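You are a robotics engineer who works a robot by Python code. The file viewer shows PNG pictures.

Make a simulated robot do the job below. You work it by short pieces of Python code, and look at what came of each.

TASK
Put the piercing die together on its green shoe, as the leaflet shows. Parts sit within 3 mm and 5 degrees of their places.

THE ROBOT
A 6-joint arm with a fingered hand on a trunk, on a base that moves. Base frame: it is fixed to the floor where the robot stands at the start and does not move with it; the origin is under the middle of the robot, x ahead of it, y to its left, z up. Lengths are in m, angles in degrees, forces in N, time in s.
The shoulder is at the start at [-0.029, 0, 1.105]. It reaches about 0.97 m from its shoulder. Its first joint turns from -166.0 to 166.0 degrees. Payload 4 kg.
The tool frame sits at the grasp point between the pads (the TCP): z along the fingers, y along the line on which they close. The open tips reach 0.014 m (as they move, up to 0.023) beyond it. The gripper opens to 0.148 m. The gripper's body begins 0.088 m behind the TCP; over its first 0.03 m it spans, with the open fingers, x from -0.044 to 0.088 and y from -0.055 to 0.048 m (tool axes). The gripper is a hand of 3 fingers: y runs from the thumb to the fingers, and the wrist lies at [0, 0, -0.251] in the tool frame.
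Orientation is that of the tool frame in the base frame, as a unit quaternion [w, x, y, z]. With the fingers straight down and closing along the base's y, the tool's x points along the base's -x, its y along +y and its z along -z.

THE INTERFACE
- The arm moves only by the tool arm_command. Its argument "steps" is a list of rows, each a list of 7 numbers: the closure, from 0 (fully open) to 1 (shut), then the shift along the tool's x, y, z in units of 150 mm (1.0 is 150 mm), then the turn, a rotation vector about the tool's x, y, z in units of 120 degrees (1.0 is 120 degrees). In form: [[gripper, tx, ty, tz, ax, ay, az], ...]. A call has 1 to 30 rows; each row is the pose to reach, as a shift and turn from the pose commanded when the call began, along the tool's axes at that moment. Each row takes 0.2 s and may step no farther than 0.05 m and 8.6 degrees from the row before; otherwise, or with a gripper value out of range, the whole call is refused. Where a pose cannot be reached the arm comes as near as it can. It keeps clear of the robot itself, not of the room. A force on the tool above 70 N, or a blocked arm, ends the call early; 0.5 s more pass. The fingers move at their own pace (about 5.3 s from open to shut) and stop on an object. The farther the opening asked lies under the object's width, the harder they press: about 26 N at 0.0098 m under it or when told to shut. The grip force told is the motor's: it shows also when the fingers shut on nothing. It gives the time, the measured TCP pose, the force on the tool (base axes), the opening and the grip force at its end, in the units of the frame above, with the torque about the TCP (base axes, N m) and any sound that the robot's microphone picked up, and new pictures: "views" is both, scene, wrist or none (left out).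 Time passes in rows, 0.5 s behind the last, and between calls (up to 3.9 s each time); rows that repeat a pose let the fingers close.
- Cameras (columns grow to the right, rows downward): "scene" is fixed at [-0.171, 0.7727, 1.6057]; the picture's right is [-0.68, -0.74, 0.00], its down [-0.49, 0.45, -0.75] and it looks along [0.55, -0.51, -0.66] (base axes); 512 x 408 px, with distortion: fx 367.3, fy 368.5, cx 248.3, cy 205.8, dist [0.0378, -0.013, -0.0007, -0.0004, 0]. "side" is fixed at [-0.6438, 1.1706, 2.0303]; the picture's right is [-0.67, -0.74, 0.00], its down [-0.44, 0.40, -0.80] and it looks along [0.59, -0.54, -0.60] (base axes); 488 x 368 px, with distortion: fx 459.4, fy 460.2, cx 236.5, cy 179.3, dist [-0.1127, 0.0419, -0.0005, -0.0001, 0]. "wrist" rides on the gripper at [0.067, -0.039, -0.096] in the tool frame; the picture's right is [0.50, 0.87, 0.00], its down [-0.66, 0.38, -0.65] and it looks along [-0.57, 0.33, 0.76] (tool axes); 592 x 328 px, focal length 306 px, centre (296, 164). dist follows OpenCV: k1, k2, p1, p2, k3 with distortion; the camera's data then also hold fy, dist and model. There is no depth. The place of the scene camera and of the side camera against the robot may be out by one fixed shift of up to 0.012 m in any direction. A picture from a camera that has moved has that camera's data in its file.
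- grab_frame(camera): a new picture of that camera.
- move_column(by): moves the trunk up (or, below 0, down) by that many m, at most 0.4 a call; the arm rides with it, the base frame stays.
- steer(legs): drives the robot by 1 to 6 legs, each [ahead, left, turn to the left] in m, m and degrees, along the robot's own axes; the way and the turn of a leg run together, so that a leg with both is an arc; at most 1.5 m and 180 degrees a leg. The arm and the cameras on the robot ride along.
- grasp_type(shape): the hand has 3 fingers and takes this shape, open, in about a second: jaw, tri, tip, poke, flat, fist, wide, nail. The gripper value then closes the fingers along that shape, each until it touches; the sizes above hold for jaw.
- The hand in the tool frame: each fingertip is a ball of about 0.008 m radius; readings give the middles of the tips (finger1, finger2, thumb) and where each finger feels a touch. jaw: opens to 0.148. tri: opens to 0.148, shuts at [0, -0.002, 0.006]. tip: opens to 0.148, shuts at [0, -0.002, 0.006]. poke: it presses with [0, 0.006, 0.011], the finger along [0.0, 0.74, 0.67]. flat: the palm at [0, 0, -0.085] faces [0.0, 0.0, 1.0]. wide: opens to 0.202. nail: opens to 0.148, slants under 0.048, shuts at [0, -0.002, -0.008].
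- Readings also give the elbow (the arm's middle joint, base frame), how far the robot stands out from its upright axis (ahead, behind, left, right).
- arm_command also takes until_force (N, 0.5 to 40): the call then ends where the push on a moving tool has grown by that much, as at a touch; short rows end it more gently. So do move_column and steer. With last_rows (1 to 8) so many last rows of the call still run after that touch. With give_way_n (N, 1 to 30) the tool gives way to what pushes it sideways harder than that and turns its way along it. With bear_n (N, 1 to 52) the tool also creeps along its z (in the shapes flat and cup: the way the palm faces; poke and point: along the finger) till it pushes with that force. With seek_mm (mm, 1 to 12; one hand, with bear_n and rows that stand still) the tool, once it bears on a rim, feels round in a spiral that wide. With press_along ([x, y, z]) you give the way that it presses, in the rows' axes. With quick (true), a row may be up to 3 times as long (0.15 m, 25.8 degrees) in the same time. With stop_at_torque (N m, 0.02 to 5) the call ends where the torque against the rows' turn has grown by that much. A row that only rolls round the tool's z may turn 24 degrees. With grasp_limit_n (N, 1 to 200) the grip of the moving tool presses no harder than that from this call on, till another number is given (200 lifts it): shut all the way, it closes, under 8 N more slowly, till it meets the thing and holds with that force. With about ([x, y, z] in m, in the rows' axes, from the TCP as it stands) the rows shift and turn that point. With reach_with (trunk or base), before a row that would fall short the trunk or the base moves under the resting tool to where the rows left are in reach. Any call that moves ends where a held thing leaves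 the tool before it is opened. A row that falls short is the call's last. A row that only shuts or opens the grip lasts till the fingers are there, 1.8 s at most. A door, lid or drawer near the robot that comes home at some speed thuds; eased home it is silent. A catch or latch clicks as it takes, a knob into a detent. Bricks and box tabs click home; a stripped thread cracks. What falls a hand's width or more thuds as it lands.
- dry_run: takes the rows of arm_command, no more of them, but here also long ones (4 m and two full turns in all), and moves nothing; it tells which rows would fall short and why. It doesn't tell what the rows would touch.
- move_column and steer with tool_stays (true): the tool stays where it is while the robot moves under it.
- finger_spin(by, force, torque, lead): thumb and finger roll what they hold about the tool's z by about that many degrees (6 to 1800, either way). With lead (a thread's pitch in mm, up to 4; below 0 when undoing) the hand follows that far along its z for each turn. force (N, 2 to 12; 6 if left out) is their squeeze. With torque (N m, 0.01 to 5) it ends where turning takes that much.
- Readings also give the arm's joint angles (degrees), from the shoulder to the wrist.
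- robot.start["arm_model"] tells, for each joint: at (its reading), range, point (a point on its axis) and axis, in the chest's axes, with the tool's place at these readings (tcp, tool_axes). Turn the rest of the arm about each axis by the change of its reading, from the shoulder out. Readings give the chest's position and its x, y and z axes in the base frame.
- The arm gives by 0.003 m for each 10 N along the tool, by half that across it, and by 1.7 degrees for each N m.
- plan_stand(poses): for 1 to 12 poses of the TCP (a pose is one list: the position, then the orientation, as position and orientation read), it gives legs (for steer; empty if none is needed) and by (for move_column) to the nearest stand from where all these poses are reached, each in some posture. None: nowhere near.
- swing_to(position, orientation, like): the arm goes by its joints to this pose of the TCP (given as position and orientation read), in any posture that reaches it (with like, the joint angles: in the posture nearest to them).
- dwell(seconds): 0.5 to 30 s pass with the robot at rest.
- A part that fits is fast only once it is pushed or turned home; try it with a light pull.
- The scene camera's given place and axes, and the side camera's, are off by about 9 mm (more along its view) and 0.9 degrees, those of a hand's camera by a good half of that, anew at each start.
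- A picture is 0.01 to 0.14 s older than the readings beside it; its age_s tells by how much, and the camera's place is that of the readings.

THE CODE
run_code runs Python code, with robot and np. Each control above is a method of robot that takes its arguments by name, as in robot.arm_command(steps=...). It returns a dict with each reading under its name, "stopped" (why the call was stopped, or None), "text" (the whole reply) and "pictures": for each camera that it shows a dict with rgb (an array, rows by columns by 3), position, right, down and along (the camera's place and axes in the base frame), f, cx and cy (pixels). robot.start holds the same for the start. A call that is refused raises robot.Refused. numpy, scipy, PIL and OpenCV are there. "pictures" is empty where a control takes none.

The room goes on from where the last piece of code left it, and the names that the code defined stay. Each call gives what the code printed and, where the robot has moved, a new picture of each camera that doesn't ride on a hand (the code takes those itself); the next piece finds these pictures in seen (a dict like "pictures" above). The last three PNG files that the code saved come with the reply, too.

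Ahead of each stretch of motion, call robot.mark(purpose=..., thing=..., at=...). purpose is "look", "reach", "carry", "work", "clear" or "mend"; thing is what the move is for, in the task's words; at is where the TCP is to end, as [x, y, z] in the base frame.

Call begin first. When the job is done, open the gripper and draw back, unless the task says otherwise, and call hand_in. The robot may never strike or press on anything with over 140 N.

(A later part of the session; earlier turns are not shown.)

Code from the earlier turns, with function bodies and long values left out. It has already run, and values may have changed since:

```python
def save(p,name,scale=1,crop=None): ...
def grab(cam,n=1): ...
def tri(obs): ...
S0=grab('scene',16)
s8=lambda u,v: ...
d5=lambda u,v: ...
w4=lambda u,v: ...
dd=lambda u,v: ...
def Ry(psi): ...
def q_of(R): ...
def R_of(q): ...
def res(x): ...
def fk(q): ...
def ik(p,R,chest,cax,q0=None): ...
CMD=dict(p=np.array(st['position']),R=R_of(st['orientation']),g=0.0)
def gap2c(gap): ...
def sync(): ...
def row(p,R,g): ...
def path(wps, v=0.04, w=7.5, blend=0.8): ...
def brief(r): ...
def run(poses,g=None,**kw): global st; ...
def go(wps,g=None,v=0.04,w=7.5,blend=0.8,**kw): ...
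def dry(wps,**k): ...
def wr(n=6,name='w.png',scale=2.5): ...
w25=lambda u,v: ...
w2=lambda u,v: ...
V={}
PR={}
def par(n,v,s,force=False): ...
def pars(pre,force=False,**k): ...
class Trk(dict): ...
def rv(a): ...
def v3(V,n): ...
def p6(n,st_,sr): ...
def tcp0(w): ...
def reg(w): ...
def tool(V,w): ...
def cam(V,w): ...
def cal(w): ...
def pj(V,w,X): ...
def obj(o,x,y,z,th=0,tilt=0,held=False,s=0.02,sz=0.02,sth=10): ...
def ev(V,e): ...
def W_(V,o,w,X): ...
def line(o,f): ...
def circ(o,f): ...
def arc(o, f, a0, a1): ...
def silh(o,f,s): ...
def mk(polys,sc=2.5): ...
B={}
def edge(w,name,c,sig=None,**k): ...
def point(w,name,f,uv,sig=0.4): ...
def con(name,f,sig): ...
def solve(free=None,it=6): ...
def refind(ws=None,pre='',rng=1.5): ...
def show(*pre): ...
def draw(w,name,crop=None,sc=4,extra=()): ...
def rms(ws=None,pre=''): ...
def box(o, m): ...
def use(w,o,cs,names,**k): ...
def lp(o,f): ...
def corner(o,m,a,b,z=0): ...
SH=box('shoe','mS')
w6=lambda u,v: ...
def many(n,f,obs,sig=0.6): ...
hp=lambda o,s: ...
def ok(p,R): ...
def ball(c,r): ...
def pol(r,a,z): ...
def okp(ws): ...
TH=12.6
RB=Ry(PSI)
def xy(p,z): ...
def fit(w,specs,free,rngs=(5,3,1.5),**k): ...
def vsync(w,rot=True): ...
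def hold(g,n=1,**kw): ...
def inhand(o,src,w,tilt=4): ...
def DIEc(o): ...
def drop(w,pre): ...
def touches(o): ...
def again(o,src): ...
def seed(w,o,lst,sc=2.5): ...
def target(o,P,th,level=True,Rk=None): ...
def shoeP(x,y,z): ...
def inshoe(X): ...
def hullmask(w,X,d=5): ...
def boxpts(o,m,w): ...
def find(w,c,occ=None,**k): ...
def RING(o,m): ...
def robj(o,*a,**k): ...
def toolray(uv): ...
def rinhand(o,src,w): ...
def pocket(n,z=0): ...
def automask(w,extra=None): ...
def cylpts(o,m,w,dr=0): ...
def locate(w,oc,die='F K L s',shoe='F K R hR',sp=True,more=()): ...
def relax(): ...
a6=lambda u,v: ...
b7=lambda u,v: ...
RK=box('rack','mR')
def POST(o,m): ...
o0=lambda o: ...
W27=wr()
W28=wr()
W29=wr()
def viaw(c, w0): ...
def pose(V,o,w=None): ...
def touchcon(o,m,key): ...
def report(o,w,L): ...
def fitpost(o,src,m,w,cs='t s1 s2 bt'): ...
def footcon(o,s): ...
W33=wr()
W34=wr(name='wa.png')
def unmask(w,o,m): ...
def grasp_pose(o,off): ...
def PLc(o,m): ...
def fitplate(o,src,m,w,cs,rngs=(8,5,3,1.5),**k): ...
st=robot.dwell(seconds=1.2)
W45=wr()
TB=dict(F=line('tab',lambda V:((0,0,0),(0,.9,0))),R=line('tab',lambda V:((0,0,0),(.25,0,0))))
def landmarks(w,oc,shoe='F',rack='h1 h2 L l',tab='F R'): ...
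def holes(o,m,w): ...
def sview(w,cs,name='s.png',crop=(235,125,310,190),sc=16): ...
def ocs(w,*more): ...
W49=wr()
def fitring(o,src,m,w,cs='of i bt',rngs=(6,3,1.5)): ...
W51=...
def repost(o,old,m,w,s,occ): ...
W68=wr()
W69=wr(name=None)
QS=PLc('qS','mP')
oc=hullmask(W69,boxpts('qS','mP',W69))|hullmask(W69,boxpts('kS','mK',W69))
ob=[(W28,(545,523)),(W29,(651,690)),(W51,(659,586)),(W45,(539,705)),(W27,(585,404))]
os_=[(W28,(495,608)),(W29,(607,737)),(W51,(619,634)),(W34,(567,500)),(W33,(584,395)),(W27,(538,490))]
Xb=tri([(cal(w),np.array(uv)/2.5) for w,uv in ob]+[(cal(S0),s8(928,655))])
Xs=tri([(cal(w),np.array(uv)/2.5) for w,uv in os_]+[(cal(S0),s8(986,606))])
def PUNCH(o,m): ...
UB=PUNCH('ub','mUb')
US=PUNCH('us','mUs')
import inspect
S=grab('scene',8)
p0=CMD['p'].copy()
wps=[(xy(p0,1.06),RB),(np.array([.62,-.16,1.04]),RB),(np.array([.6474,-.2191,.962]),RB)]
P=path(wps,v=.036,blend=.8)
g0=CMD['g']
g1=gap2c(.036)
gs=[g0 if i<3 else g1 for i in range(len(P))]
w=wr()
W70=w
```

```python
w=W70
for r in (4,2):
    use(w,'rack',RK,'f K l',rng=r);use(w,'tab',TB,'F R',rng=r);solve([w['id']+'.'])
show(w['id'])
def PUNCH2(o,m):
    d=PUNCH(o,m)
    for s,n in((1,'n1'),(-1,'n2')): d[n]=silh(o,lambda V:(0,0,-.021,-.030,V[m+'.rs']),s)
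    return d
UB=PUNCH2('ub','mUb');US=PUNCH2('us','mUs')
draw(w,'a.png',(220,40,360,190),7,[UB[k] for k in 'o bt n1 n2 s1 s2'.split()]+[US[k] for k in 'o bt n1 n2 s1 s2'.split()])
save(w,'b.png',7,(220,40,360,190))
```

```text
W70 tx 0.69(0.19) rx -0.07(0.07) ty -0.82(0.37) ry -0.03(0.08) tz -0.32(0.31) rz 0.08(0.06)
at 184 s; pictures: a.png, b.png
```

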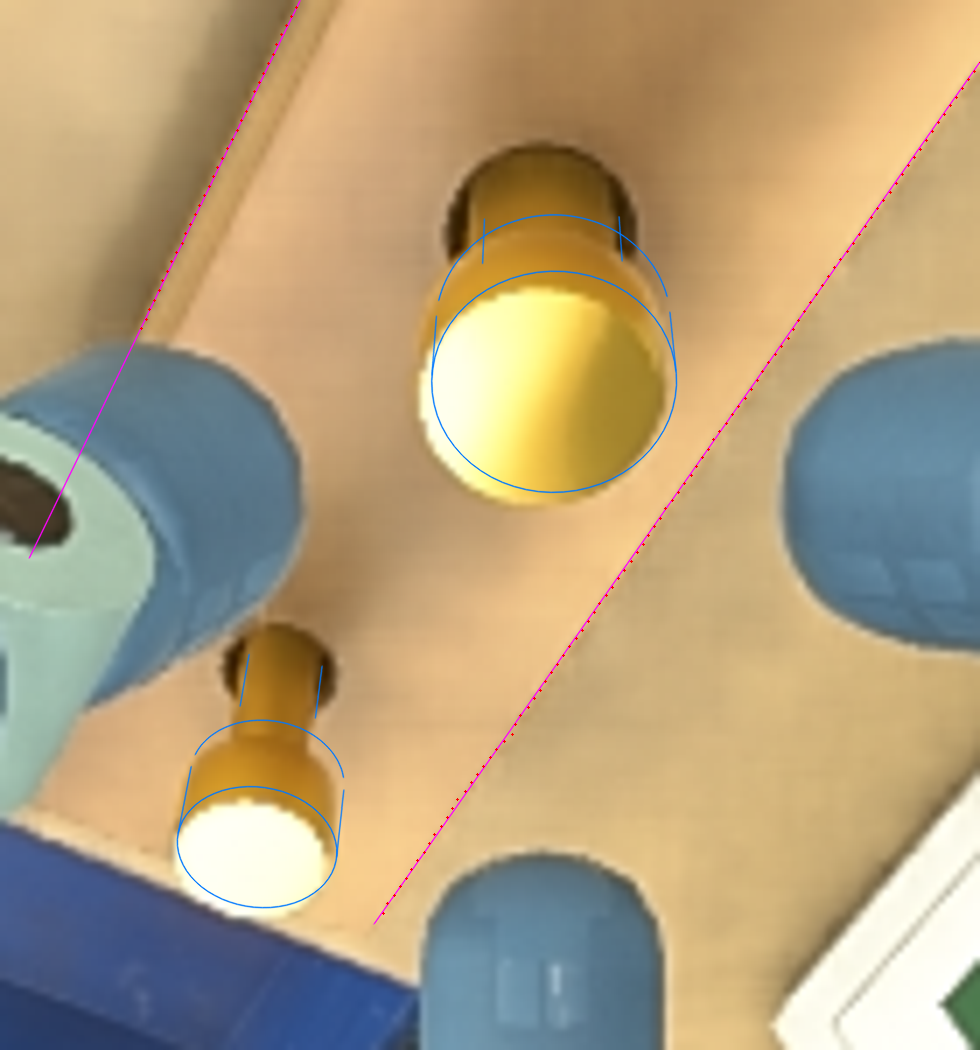

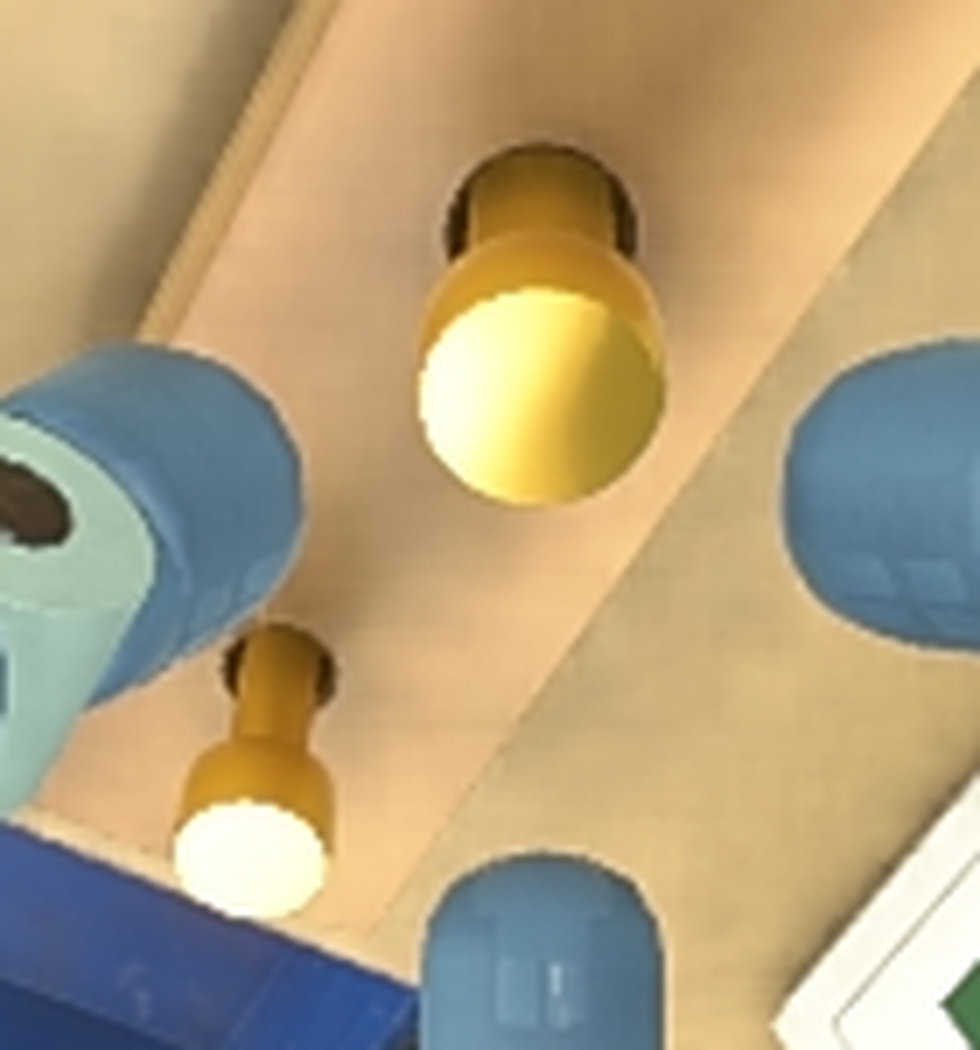

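```python
for k in [k for k,b in B.items() if b['name'].startswith(('ub:'))]: del B[k]
robj('ub',.6474,-.2191,.921,s=.003,sz=.003);robj('us',.6593,-.2728,.921,s=.003,sz=.003)
par('mUb.rh',.008,.002,True);par('mUs.rh',.0058,.002,True)
for o,m,C in(('ub','mUb',UB),('us','mUs',US)):
    C['m']=arc(o,lambda V,o=o,m=m:(0,0,V['rack.z']-V[o+'.z'],V[m+'.rh']),-100,100)
    for s,n in((1,'n1'),(-1,'n2')): C[n]=silh(o,lambda V,m=m:(0,0,-.024,-.036,V[m+'.rs']),s)
fit(w,[('ub',UB,'o'),('us',US,'o')],['ub','us'],rngs=(4,2))
fit(w,[('ub',UB,'o m'),('us',US,'o m')],['ub','us','mUb','mUs'],rngs=(2,1.5))
fit(w,[('ub',UB,'o m bt n1 n2'),('us',US,'o m bt n1 n2')],['ub','us','mUb','mUs'],rngs=(1.5,1.5))
show('ub','us','mUb','mUs',w['id']);rms([w])
draw(w,'a.png',(220,40,360,190),7)
print(tool(V,w)[0])
```

```text
ub x 647.94(0.16) y -220.90(0.33) z 920.31(0.43)
us x 660.00(0.16) y -274.69(0.40) z 920.51(0.37)
mUb r 9.57(0.07) h 10.89(0.32) rs 6.60(0.08) L 65.00(0.00) rh 8.53(0.15)
mUs r 7.08(0.09) h 10.18(0.22) rs 4.02(0.15) L 65.00(0.00) rh 5.83(0.23)
W70 tx 0.72(0.19) rx -0.09(0.07) ty -0.72(0.36) ry -0.01(0.07) tz -0.37(0.31) rz 0.08(0.06)
W70 rack:f 0.13/0.15; W70 rack:K -0.13/0.17; W70 tab:R -0.01/0.19; W70 ub:o 0.01/0.30; W70 ub:m -0.02/0.11; W70 ub:bt -0.03/0.51; W70 ub:n1 -0.07/0.07; W70 ub:n2 -0.11/0.11; W70 us:o 0.00/0.14; W70 us:m 0.01/0.12; W70 us:bt 0.02/0.10; W70 us:n1 0.07/0.16
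[ 0.6474 -0.2201  0.9637]
at 184 s; pictures: a.png
```

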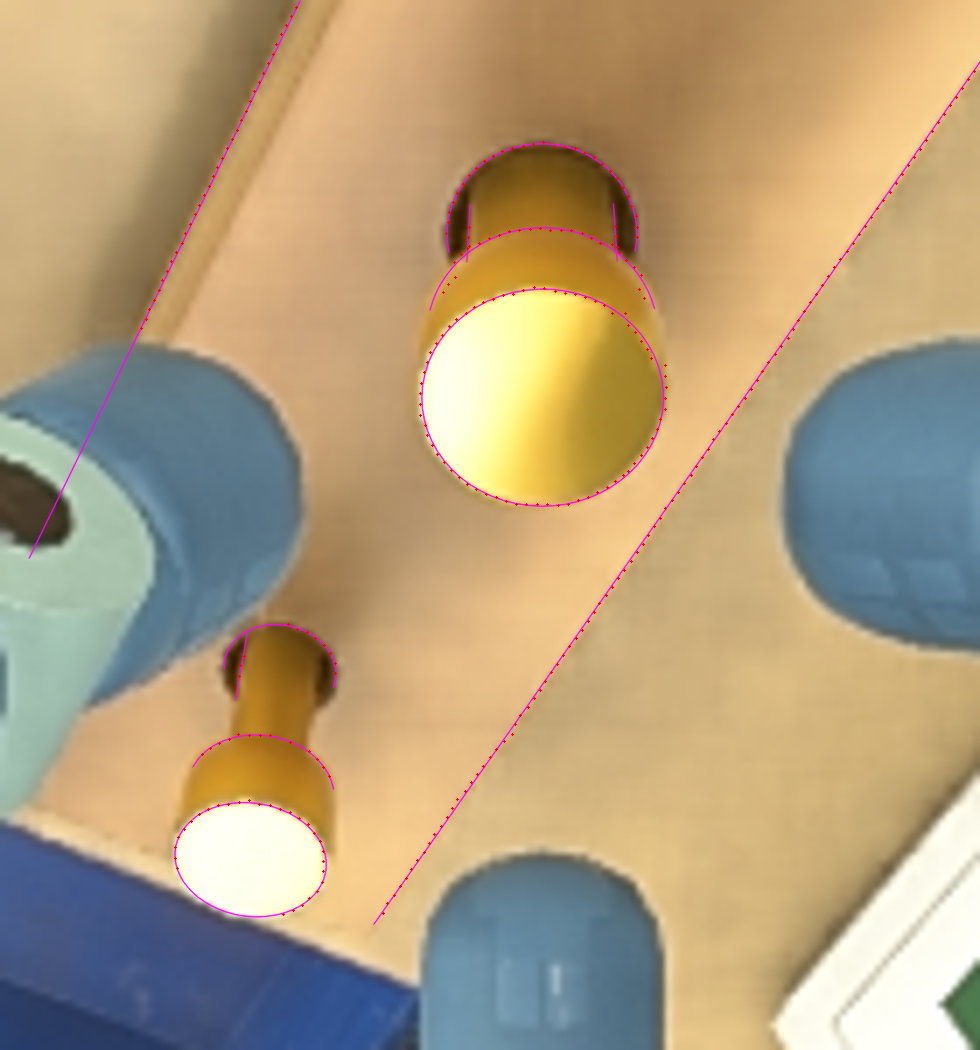

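```python
vsync(w,False)
Pg=v3(V,'ub.')+[0,0,.0018]
robot.mark(purpose='reach',thing='large punch',at=Pg.tolist())
go([(Pg,RB)],v=.014)
hold(1.0,grasp_limit_n=10)
w=wr();automask(w);W71=w;reg(w);print(st['touch'] if 'touch' in st else None)
```

```text
vsync mm [-0.  -1.   1.7] deg [-0.01  0.14 -0.18]
t 185.4 p [0.6473, -0.2186, 0.9222] yaw,ry,rx [-77.66   0.07  -0.09] F [0.7, 1.7, 0.0] T [-0.03, -0.03, -0.02] gap 0.0362 grip 0.1 
  tips [[0.0229, 0.013, 0.0061], [-0.021, 0.0125, 0.0059], [0.0001, -0.0266, 0.0056]] q [64.0, 40.5, 0.0, 81.9, 9.5, 54.3, -46.7] | p-cmd mm [-0.6  2.3  0.1]
  >> joints allow a turn about the tool's z of: [220.0, -120.0]
t 186.9 p [0.6473, -0.2187, 0.922] yaw,ry,rx [-77.66   0.07  -0.09] F [0.2, -0.2, -0.7] T [0.0, 0.02, 0.02] gap 0.0164 grip 6.7 
  tips [[0.014, 0.009, 0.0054], [-0.0126, 0.0069, 0.0058], [0.0, -0.0143, 0.006]] q [64.0, 40.5, 0.0, 81.9, 9.4, 54.3, -46.7] | p-cmd mm [-0.6  2.2 -0.1]
  >> mean force: [-0.04, 0.0, 0.17]
  >> touch: [[0.0111, 0.0057, 0.005], [-0.0079, 0.004, 0.0059], [0.0006, -0.0093, 0.0061]]
  >> joints allow a turn about the tool's z of: [220.0, -120.0]
W 71 cam in tool [ 0.0661 -0.038  -0.095 ] [-0.5641  0.327   0.7582]
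[[0.0111, 0.0057, 0.005], [-0.0079, 0.004, 0.0059], [0.0006, -0.0093, 0.0061]]
at 187 s; pictures: scene, side, w.png
```

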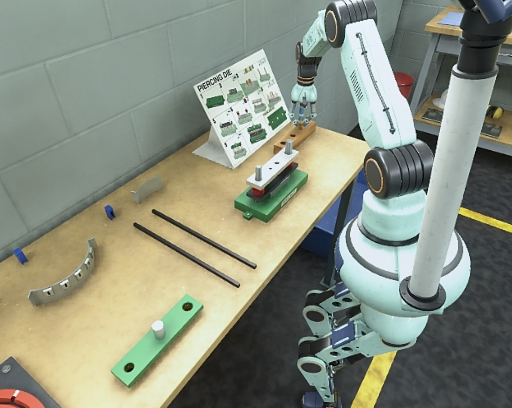

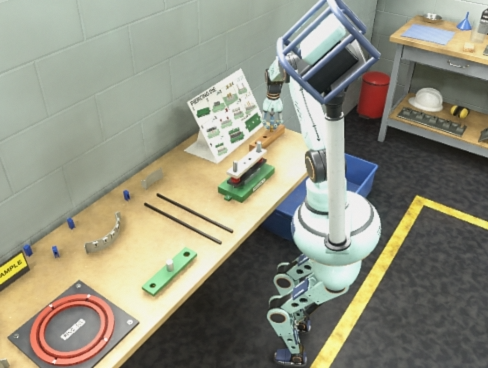

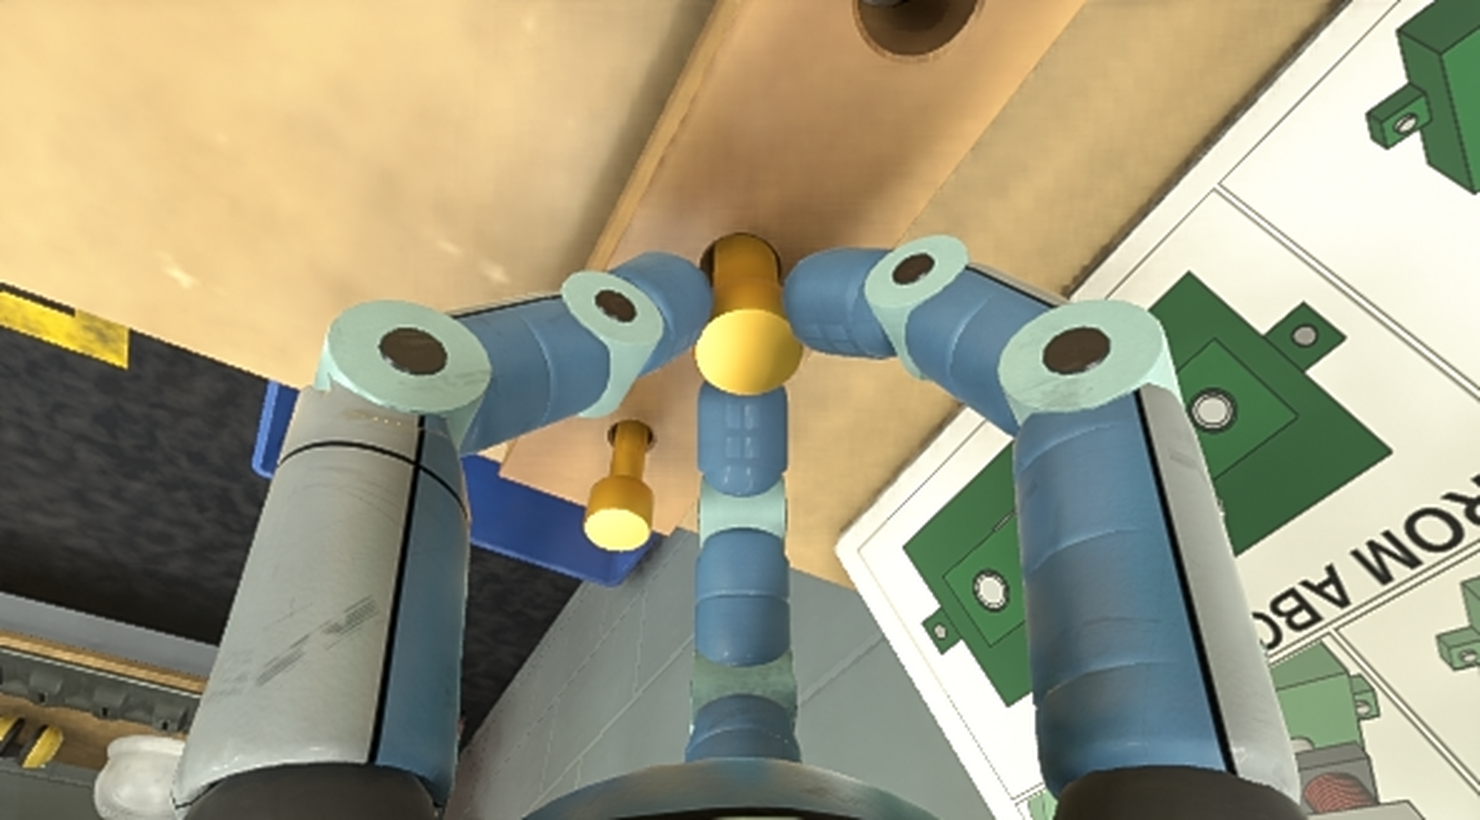

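```python
for r in (4,2):
    use(w,'rack',RK,'f K h1 h2',rng=r);use(w,'tab',TB,'F R',rng=r);solve([w['id']+'.'])
fit(w,[('us',US,'o m bt n1 n2')],['us','mUs','W70'],rngs=(3,1.5))
show('us','mUs',w['id'])
for k,v in(('mUb.r',.0095),('mUb.rs',.0065),('mUb.h',.010),('mUs.r',.007),('mUs.rs',.004),('mUs.h',.010)): par(k,v,0,True)
rinhand('ub1','ub',w);unmask(w,'ub1','mUb');C=PUNCH2('ub1','mUb');touchcon('ub1','mUb','tub1')
fit(w,[('ub1',C,'o')],['ub1'],rngs=(4,2,1.5));show('ub1');touches('ub1')
vsync(w,False)
p0=CMD['p'].copy()
HB=W_(V,'qS',w,np.array([0,V['mD.by'],0]))[0];HS=W_(V,'qS',w,np.array([0,V['mD.sy'],0]))[0];print(HB,HS)
robot.mark(purpose='carry',thing='large punch',at=(HB+[0,0,.015]).tolist())
P=path([(p0+[0,0,.05],RB)],v=.014)[:-2];
CM=dict(CMD);CMD['p']=P[-1][0]
P2=path([(p0+[0,0,.10],RB),(np.array([.555,.06,1.055]),RB),(xy(HB,1.044),RB)],v=.03,blend=.9)[0:]
CMD.update(CM);P=P+P2
print(np.round([p for p,R in P],3),len(P))
run(P)
w=wr();automask(w);W72=w;reg(w)
```

```text
us x 660.17(0.13) y -274.58(0.22) z 920.22(0.30)
mUs r 7.05(0.09) h 10.41(0.21) rs 4.40(0.08) L 65.00(0.00) rh 5.98(0.15)
W71 tx -0.45(0.11) rx -0.15(0.07) ty 1.74(0.08) ry -0.09(0.07) tz 1.06(0.20) rz 0.11(0.05)
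ub1 x 0.15(0.23) y 1.19(0.40) z 0.13(0.60) rx -0.13(0.96) ry 0.85(1.15)
touch in part frame mm [[5.6, 9.9, -5.0], [3.9, -9.1, -6.0], [-9.4, -0.6, -6.4]]
vsync mm [-0.8  3.9  0.8] deg [-0.18  0.01 -0.12]
[0.4755 0.0884 0.961 ] [0.4675 0.1234 0.9609]
[[ 0.647 -0.217  0.927]
 [ 0.647 -0.217  0.936]
 [ 0.647 -0.217  0.948]
 [ 0.647 -0.217  0.96 ]
 [ 0.647 -0.217  0.969]
 [ 0.647 -0.216  0.988]
 [ 0.645 -0.21   1.011]
 [ 0.639 -0.192  1.024]
 [ 0.63  -0.166  1.029]
 [ 0.621 -0.138  1.032]
 [ 0.612 -0.11   1.035]
 [ 0.602 -0.082  1.039]
 [ 0.593 -0.054  1.042]
 [ 0.584 -0.026  1.045]
 [ 0.574  0.002  1.048]
 [ 0.564  0.03   1.051]
 [ 0.55   0.053  1.053]
 [ 0.528  0.069  1.051]
 [ 0.502  0.079  1.048]
 [ 0.484  0.086  1.045]
 [ 0.476  0.088  1.044]] 21
t 191.6 p [0.4762, 0.086, 1.0432] yaw,ry,rx [-77.66   0.    -0.  ] F [0.7, 0.3, -0.3] T [-0.01, 0.02, -0.03] gap 0.0162 grip 10.1 
  tips [[0.014, 0.0078, 0.0055], [-0.012, 0.0062, 0.0057], [0.0, -0.0143, 0.006]] q [32.9, -4.6, 0.0, 125.6, 5.9, 52.0, -13.6] | p-cmd mm [ 0.7 -2.4 -0.8]
  >> touch: [[0.01, 0.0046, 0.005], [-0.0074, 0.004, 0.0056], [0.0011, -0.0099, 0.006]]
  >> joints allow a turn about the tool's z of: [180.0, -150.0]
W 72 cam in tool [ 0.0678 -0.0377 -0.0942] [-0.567   0.3269  0.7561]
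at 192 s; pictures: scene, side, w.png
```

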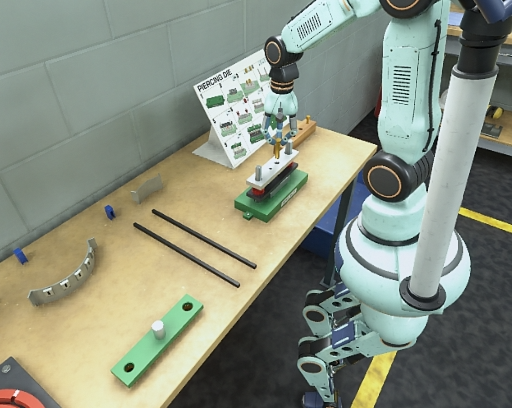

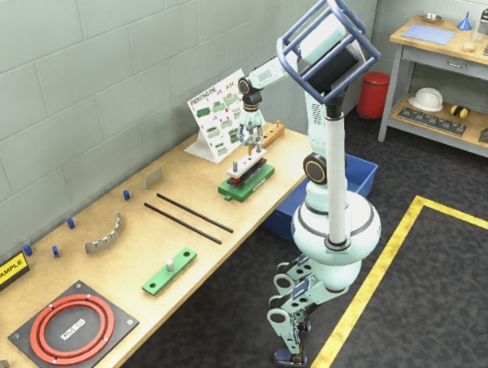

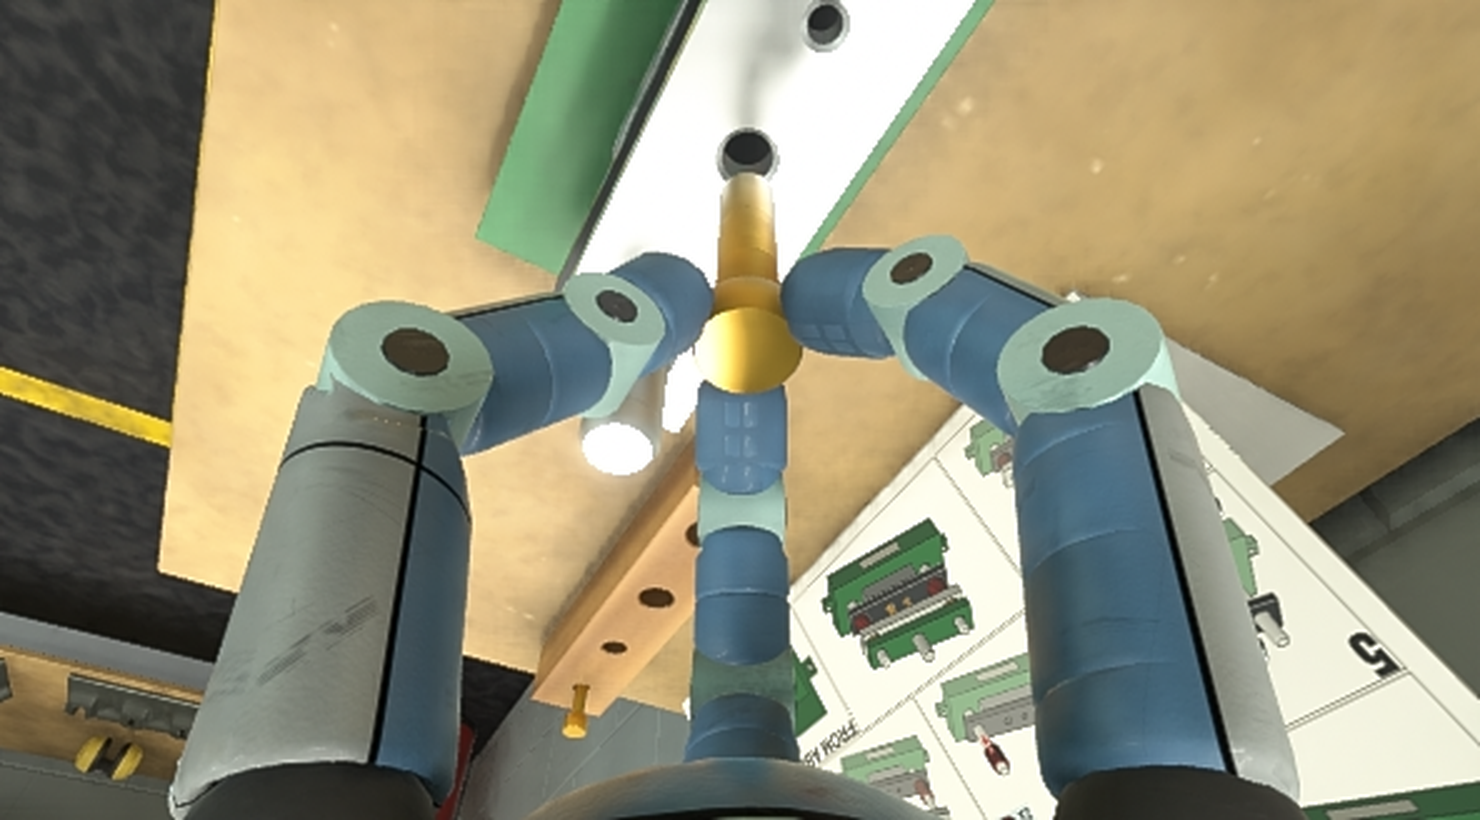

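```python
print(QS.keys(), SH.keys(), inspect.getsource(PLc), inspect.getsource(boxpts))
again('ub2','ub1');C=PUNCH2('ub2','mUb');unmask(w,'ub2','mUb')
oc=ocs(w,hullmask(w,np.vstack([QS[k](V,w,np.linspace(0,1,5))+[0,0,dz] for k in 'FK' for dz in (0,-.05)]),5))
landmarks(w,oc,shoe='F K R');show(w['id'])
draw(w,'a.png',(220,0,370,200),6,[C[k] for k in 'o bt j1 j2 tip'.split()]+list(QS.values()))
S=sview(w,[C[k] for k in 'o j1 j2 tip'.split()]+[QS[k] for k in 'FK'],crop=(250,120,305,180),sc=16)
save(S,'s2.png',16,(250,120,305,180))
```

```text
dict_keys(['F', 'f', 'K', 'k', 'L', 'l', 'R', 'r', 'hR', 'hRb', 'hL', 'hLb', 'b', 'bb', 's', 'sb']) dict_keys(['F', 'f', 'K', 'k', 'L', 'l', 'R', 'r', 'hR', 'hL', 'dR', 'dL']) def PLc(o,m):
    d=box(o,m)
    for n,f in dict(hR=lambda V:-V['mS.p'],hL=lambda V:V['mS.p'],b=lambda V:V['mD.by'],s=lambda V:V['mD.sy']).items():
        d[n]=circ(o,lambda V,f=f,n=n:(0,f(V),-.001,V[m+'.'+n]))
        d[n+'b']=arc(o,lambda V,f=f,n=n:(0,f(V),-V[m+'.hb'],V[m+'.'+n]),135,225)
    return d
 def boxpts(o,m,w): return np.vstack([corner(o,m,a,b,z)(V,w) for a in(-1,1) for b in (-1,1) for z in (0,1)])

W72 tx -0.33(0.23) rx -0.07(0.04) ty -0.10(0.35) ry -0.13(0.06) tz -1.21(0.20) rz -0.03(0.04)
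at 192 s; pictures: a.png, s.png, s2.png
```

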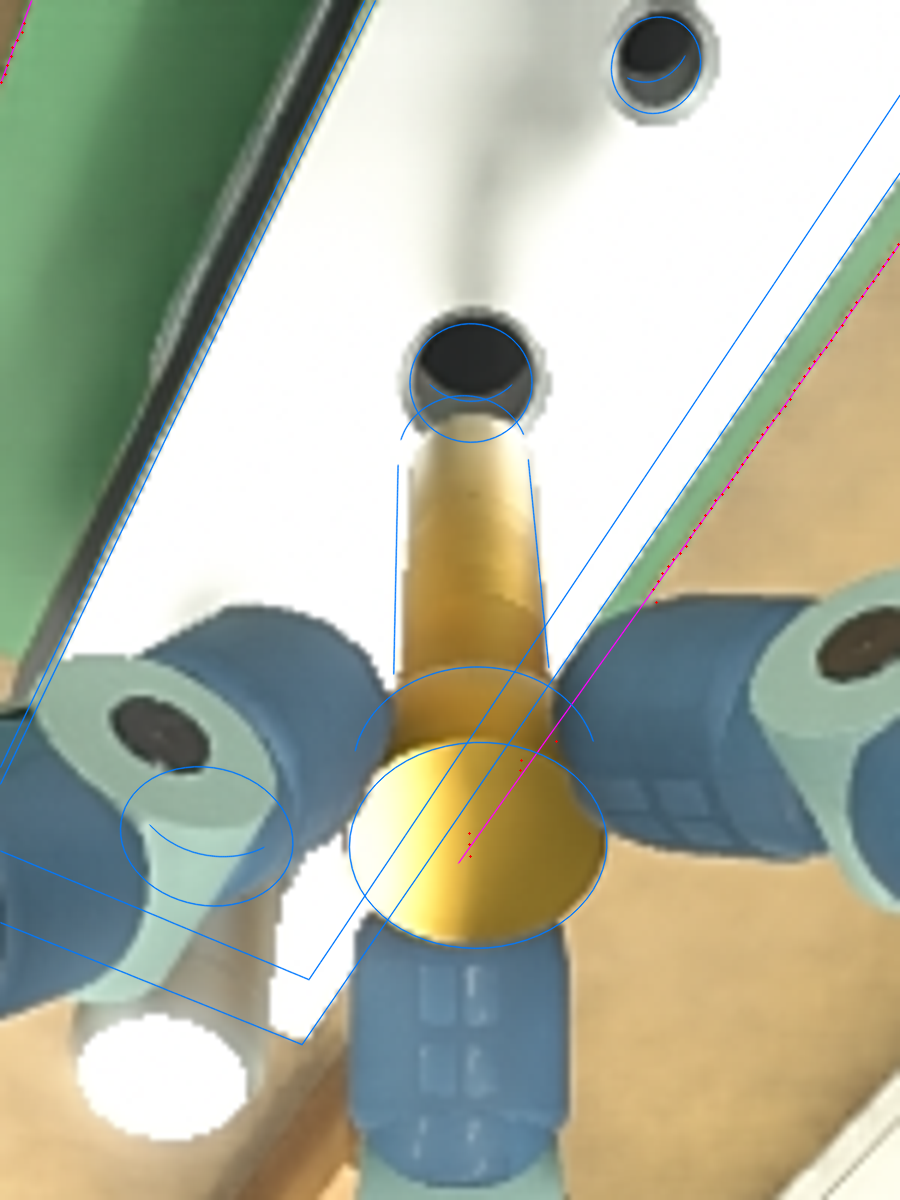

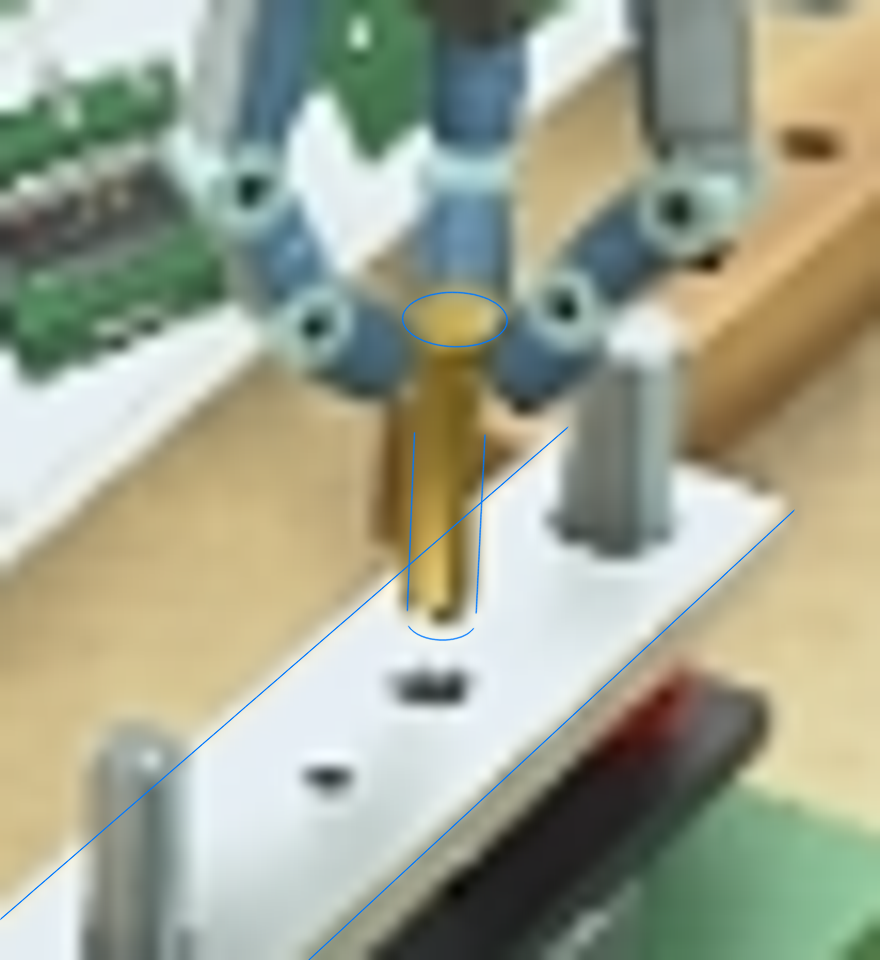

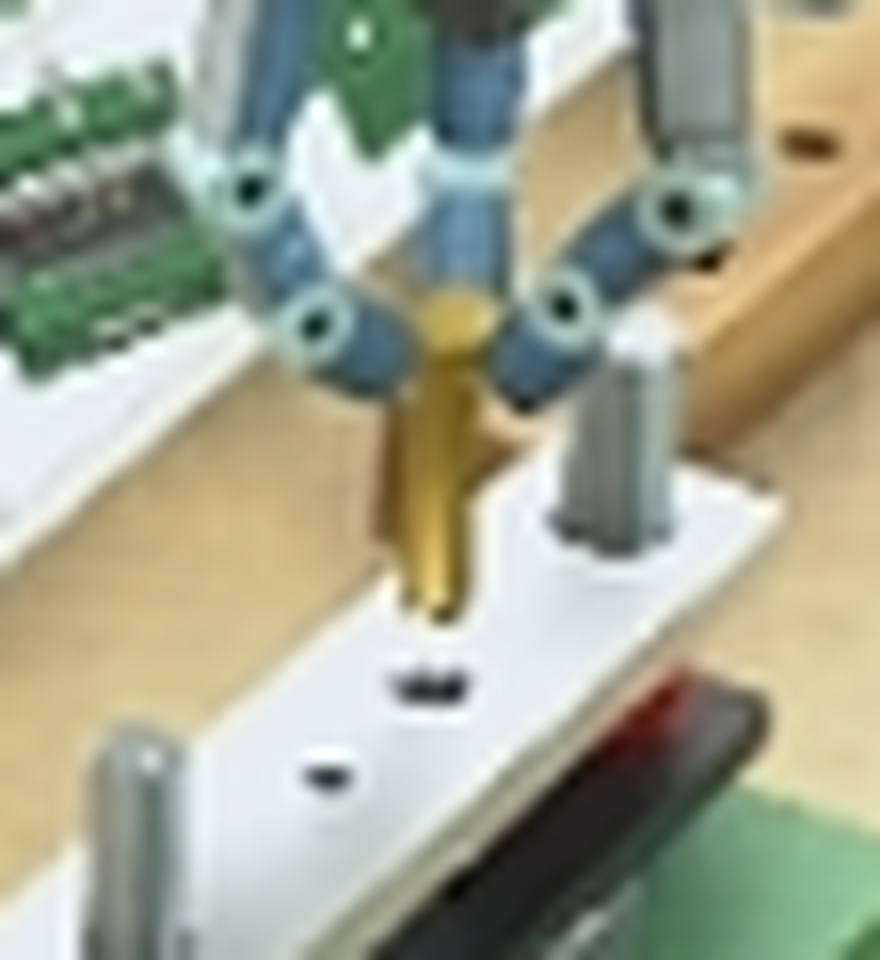

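```python
par('mUb.L',.060,.001,True);par('mUb.rs',.0062,.0003,True)
par('mQ.cb',.008,.001,True);par('mQ.cs',.0058,.001,True)
QS['bc']=circ('qS',lambda V:(0,V['mD.by'],0,V['mQ.cb']));QS['sc']=circ('qS',lambda V:(0,V['mD.sy'],0,V['mQ.cs']))
def punchmask(w,o,m): return hullmask(w,np.vstack([circ(o,lambda V,z=z,r=r:(0,0,z,r))(V,w,np.linspace(0,1,24)) for z,r in((0,V[m+'.r']),(-V[m+'.L'],V[m+'.rs']))]),3)
pm=punchmask(w,'ub2','mUb')
landmarks(w,oc|pm,shoe='F K R')
print('before',v3(V,'qS.'),V['qS.th'],PR['qS.x'],PR['qS.z'])
fit(w,[('qS',QS,'bc sc')],['mQ','qS'],rngs=(1.5,1.5),occ=pm)
print('after',v3(V,'qS.'),V['qS.th']);show('mQ',w['id'])
touchcon('ub2','mUb','tub2')
fit(w,[('ub2',C,'o j1 j2 tip')],['ub2','mUb'],rngs=(2.5,1.5,1.5),thr=3);show('ub2','mUb');touches('ub2');rms([w])
report('ub2',w,V['mUb.L']);HB=W_(V,'qS',w,np.array([0,V['mD.by'],0]))[0];print('hole',inshoe(HB),'stripper hole',inshoe(W_(V,'kS2',w,np.array([0,V['mD.by'],0]))))
draw(w,'a.png',(220,0,370,200),6)
```

```text
before [0.472  0.1039 0.9609] 13.000023998774028 (0.47226257232152474, 0.003) (0.9620440124365135, 0.003)
after [0.472  0.104  0.9611] 13.00435107813079
mQ cb 8.02(0.08) cs 5.66(0.07)
W72 tx -0.32(0.14) rx -0.03(0.04) ty -0.62(0.11) ry -0.13(0.04) tz -1.19(0.20) rz 0.00(0.04)
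ub2 x -0.14(0.20) y 1.15(0.31) z -0.05(0.49) rx 0.56(0.34) ry -0.18(0.23)
mUb rs 6.28(0.05) L 60.63(0.87) rh 8.54(0.07)
touch in part frame mm [[4.7, 8.8, -5.0], [4.1, -8.6, -5.5], [-9.8, -0.1, -5.9]]
W72 shoe:F -0.07/0.23; W72 shoe:K 0.08/0.24; W72 rack:h1 -0.22/0.24; W72 rack:h2 -0.19/0.40; W72 tab:F 0.08/0.23; W72 tab:R 0.27/0.25; W72 qS:bc 0.03/0.56; W72 qS:sc 0.01/0.22; W72 ub2:o -0.10/0.45; W72 ub2:j1 -0.14/0.25; W72 ub2:j2 0.12/0.26; W72 ub2:tip 0.01/0.36
foot [[ -0.   -17.24  98.54]] top [[ -0.29 -17.74 159.17]]
hole [ -0.31 -16.35  79.08] stripper hole [[ -1.   -15.84  34.48]]
at 192 s; pictures: a.png
```

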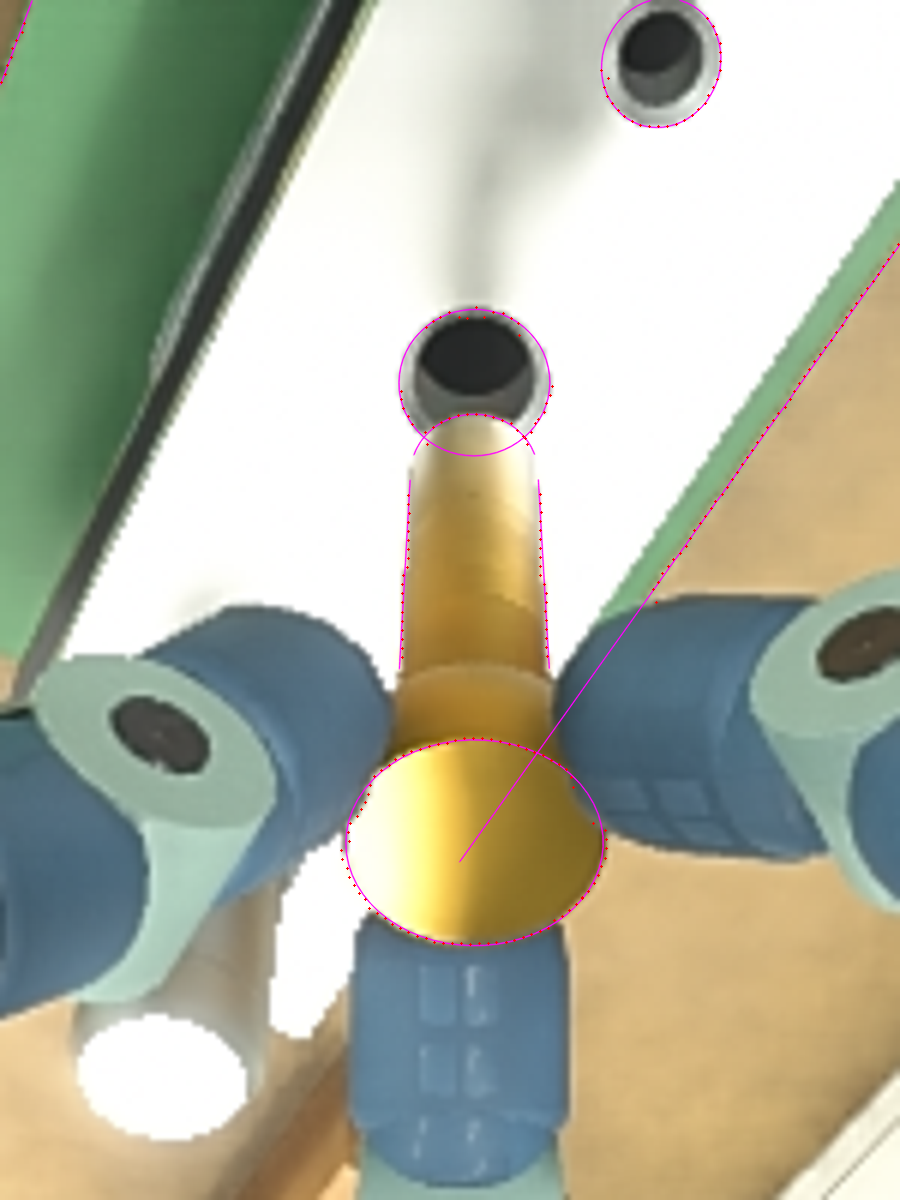

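```python
def locate_punch(w,o,src,m,hole):
    again(o,src);C=PUNCH2(o,m);unmask(w,o,m);pm=punchmask(w,o,m)
    oc=ocs(w,hullmask(w,np.vstack([QS[k](V,w,np.linspace(0,1,5))+[0,0,dz] for k in 'fk' for dz in (0,-.06)]),5))
    landmarks(w,oc|pm,shoe='F K R')
    fit(w,[('qS',QS,'bc sc')],[],rngs=(2,1.5),occ=pm);show(w['id'])
    touchcon(o,m,'t'+o);PR[o+'.z']=(V[src+'.z'],.0007)
    fit(w,[(o,C,'o j1 j2 tip')],[o],rngs=(2.5,1.5,1.5),thr=3);show(o);touches(o);rms([w])
    report(o,w,V[m+'.L']);print('hole',inshoe(hole));draw(w,'a.png',(220,0,370,200),6);return C
par('mUb.L',V['mUb.L'],0,True);par('mUb.rs',V['mUb.rs'],0,True)
vsync(w,False)
foot=W_(V,'ub2',w,np.array([0,0,-V['mUb.L']]))[0]
go([(CMD['p']+HB+[0,0,.004]-foot,RB)],v=.008)
w=wr();automask(w);W73=w;reg(w)
C=locate_punch(w,'ub3','ub2','mUb',HB)
```

```text
vsync mm [ 0.7 -2.4 -2.7] deg [-0.06 -0.11 -0.23]
t 192.6 p [0.476, 0.0867, 1.0277] yaw,ry,rx [-77.66   0.16  -0.02] F [0.0, 0.3, -1.8] T [-0.03, 0.03, -0.03] gap 0.0162 grip 10.0 
  tips [[0.014, 0.0078, 0.0055], [-0.012, 0.0062, 0.0057], [0.0, -0.0143, 0.006]] q [32.7, -3.1, 0.0, 126.8, 6.1, 49.4, -13.8] | p-cmd mm [ 0.2 -0.1  1.9]
  >> touch: [[0.0102, 0.0053, 0.0044], [-0.0087, 0.0038, 0.0063], [0.0005, -0.0098, 0.0058]]
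  >> joints allow a turn about the tool's z of: [180.0, -150.0]
W 73 cam in tool [ 0.0666 -0.0383 -0.0952] [-0.566   0.3266  0.757 ]
W73 tx -0.28(0.12) rx -0.06(0.04) ty -0.39(0.07) ry 0.02(0.04) tz -1.18(0.24) rz 0.06(0.03)
ub3 x -0.01(0.16) y 1.02(0.24) z -0.26(0.37) rx 0.56(0.14) ry -0.06(0.13)
touch in part frame mm [[5.3, 9.1, -4.2], [3.8, -9.8, -5.9], [-9.8, -0.6, -5.5]]
W73 shoe:F 0.26/0.31; W73 rack:h1 -0.07/0.14; W73 rack:h2 -0.20/0.23; W73 tab:F -0.07/0.21; W73 tab:R 0.10/0.16; W73 qS:bc -0.01/0.15; W73 qS:sc -0.10/0.19; W73 ub3:o -0.12/0.45; W73 ub3:j1 -0.13/0.24; W73 ub3:j2 0.12/0.38; W73 ub3:tip 0.01/0.15
foot [[ -0.62 -16.89  83.29]] top [[ -0.46 -17.47 143.91]]
hole [ -0.31 -16.35  79.08]
at 193 s; pictures: scene, side, w.png, a.png
```

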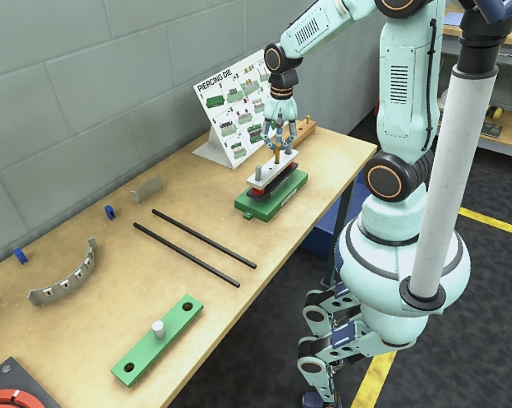

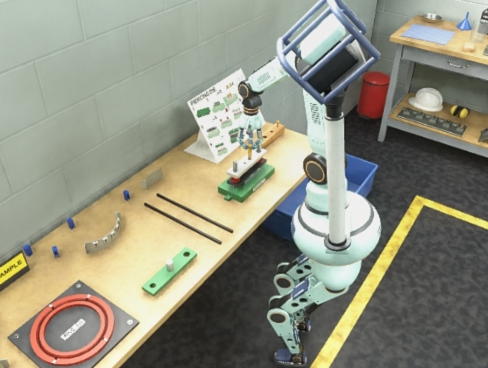

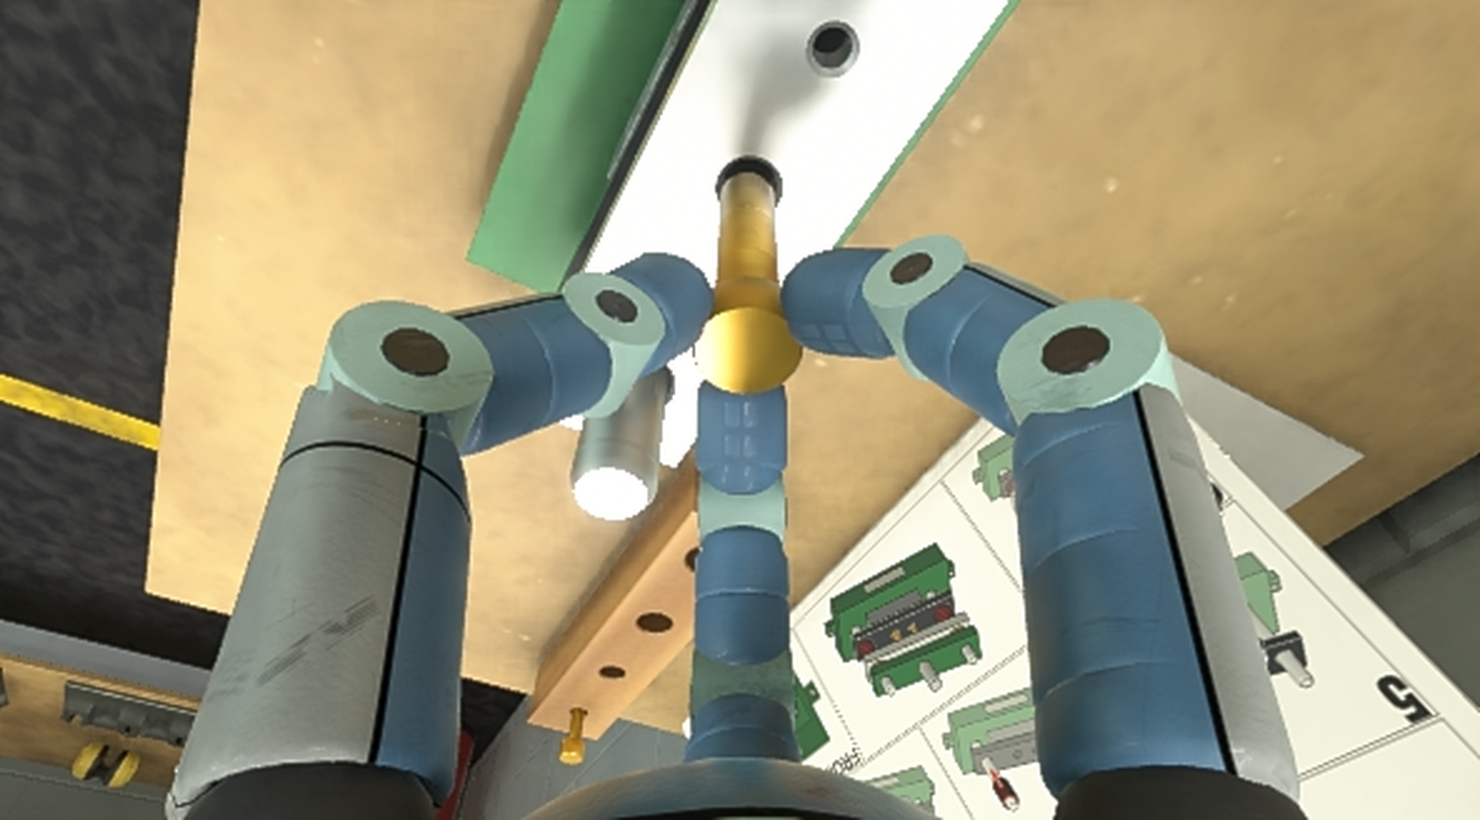

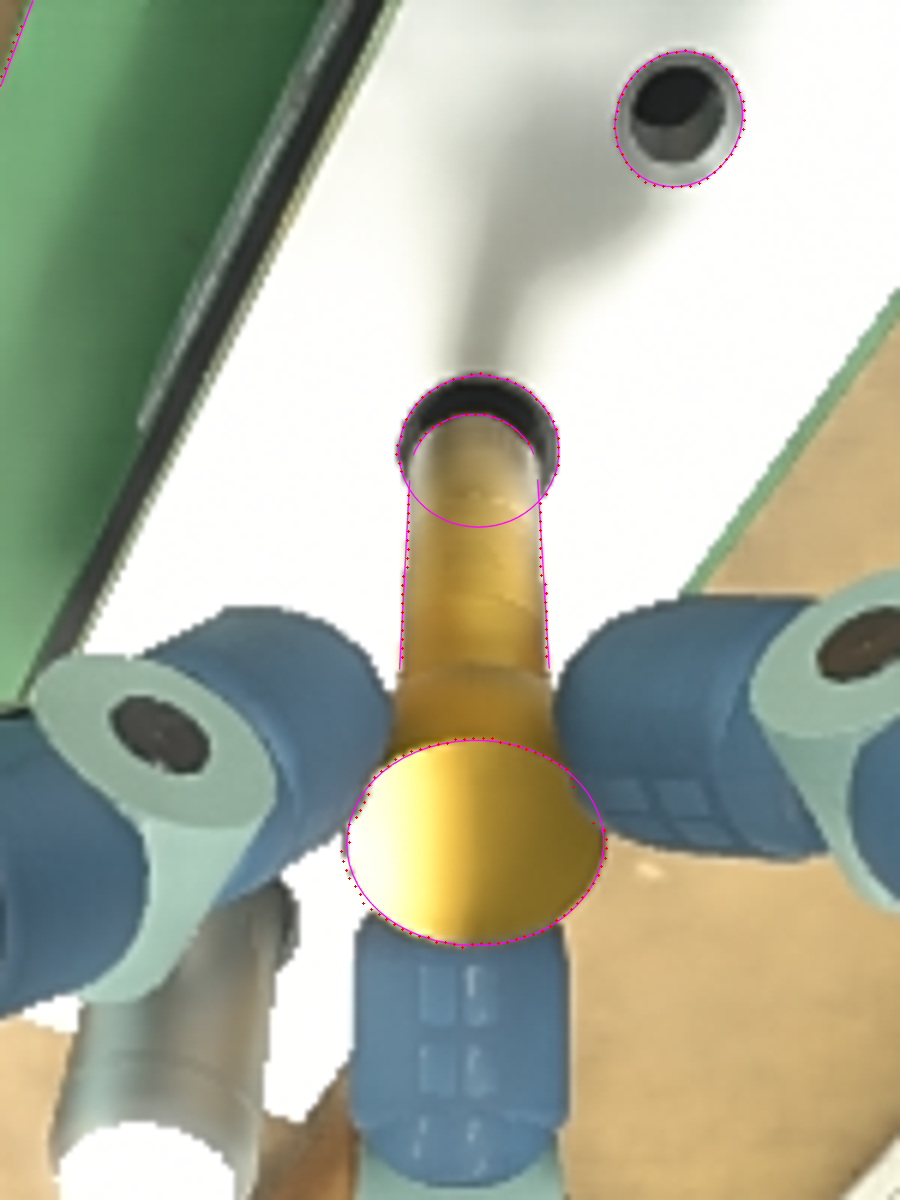

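```python
vsync(w,False)
foot=W_(V,'ub3',w,np.array([0,0,-V['mUb.L']]))[0];top=W_(V,'ub3',w,np.zeros(3))[0]
p1=CMD['p']+HB-foot+[0,0,-.001];p2=xy(CMD['p']+HB-top,HB[2]+.0155)
go([(p1,RB),(p2,RB)],v=.005,until_force=5)
w=wr();automask(w);W74=w;reg(w)
pm=punchmask(w,'ub3','mUb')
oc=ocs(w,hullmask(w,np.vstack([QS[k](V,w,np.linspace(0,1,5))+[0,0,dz] for k in 'fk' for dz in (0,-.06)]),5))
landmarks(w,oc|pm,shoe='F');fit(w,[('qS',QS,'sc k')],[],rngs=(3,1.5),occ=pm);show(w['id']);report('ub3',w,.06)
```

```text
vsync mm [ 0.1 -0.5  0.4] deg [-0.06  0.21 -0.2 ]
t 195.3 p [0.4747, 0.0884, 0.9777] yaw,ry,rx [-77.66   0.07  -0.09] F [0.2, 1.5, -0.5] T [0.02, -0.01, 0.0] gap 0.0162 grip 10.5 
  tips [[0.0142, 0.0081, 0.0049], [-0.012, 0.0062, 0.0057], [0.0, -0.0143, 0.006]] q [31.7, 2.1, 0.0, 130.4, 6.9, 40.5, -14.1] | p-cmd mm [-1.1  0.9  1.1]
  >> touch: [[0.0103, 0.0064, 0.0047], [-0.0083, 0.0039, 0.0057], [0.0019, -0.0086, 0.0062]]
  >> joints allow a turn about the tool's z of: [180.0, -150.0]
W 74 cam in tool [ 0.0663 -0.0369 -0.0959] [-0.5649  0.3259  0.758 ]
W74 tx -0.14(0.10) rx -0.09(0.04) ty -0.49(0.07) ry 0.08(0.04) tz -1.77(0.17) rz 0.07(0.03)
foot [[ -0.75 -15.27  33.63]] top [[ -0.57 -15.76  93.63]]
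at 195 s; pictures: scene, side, w.png
```

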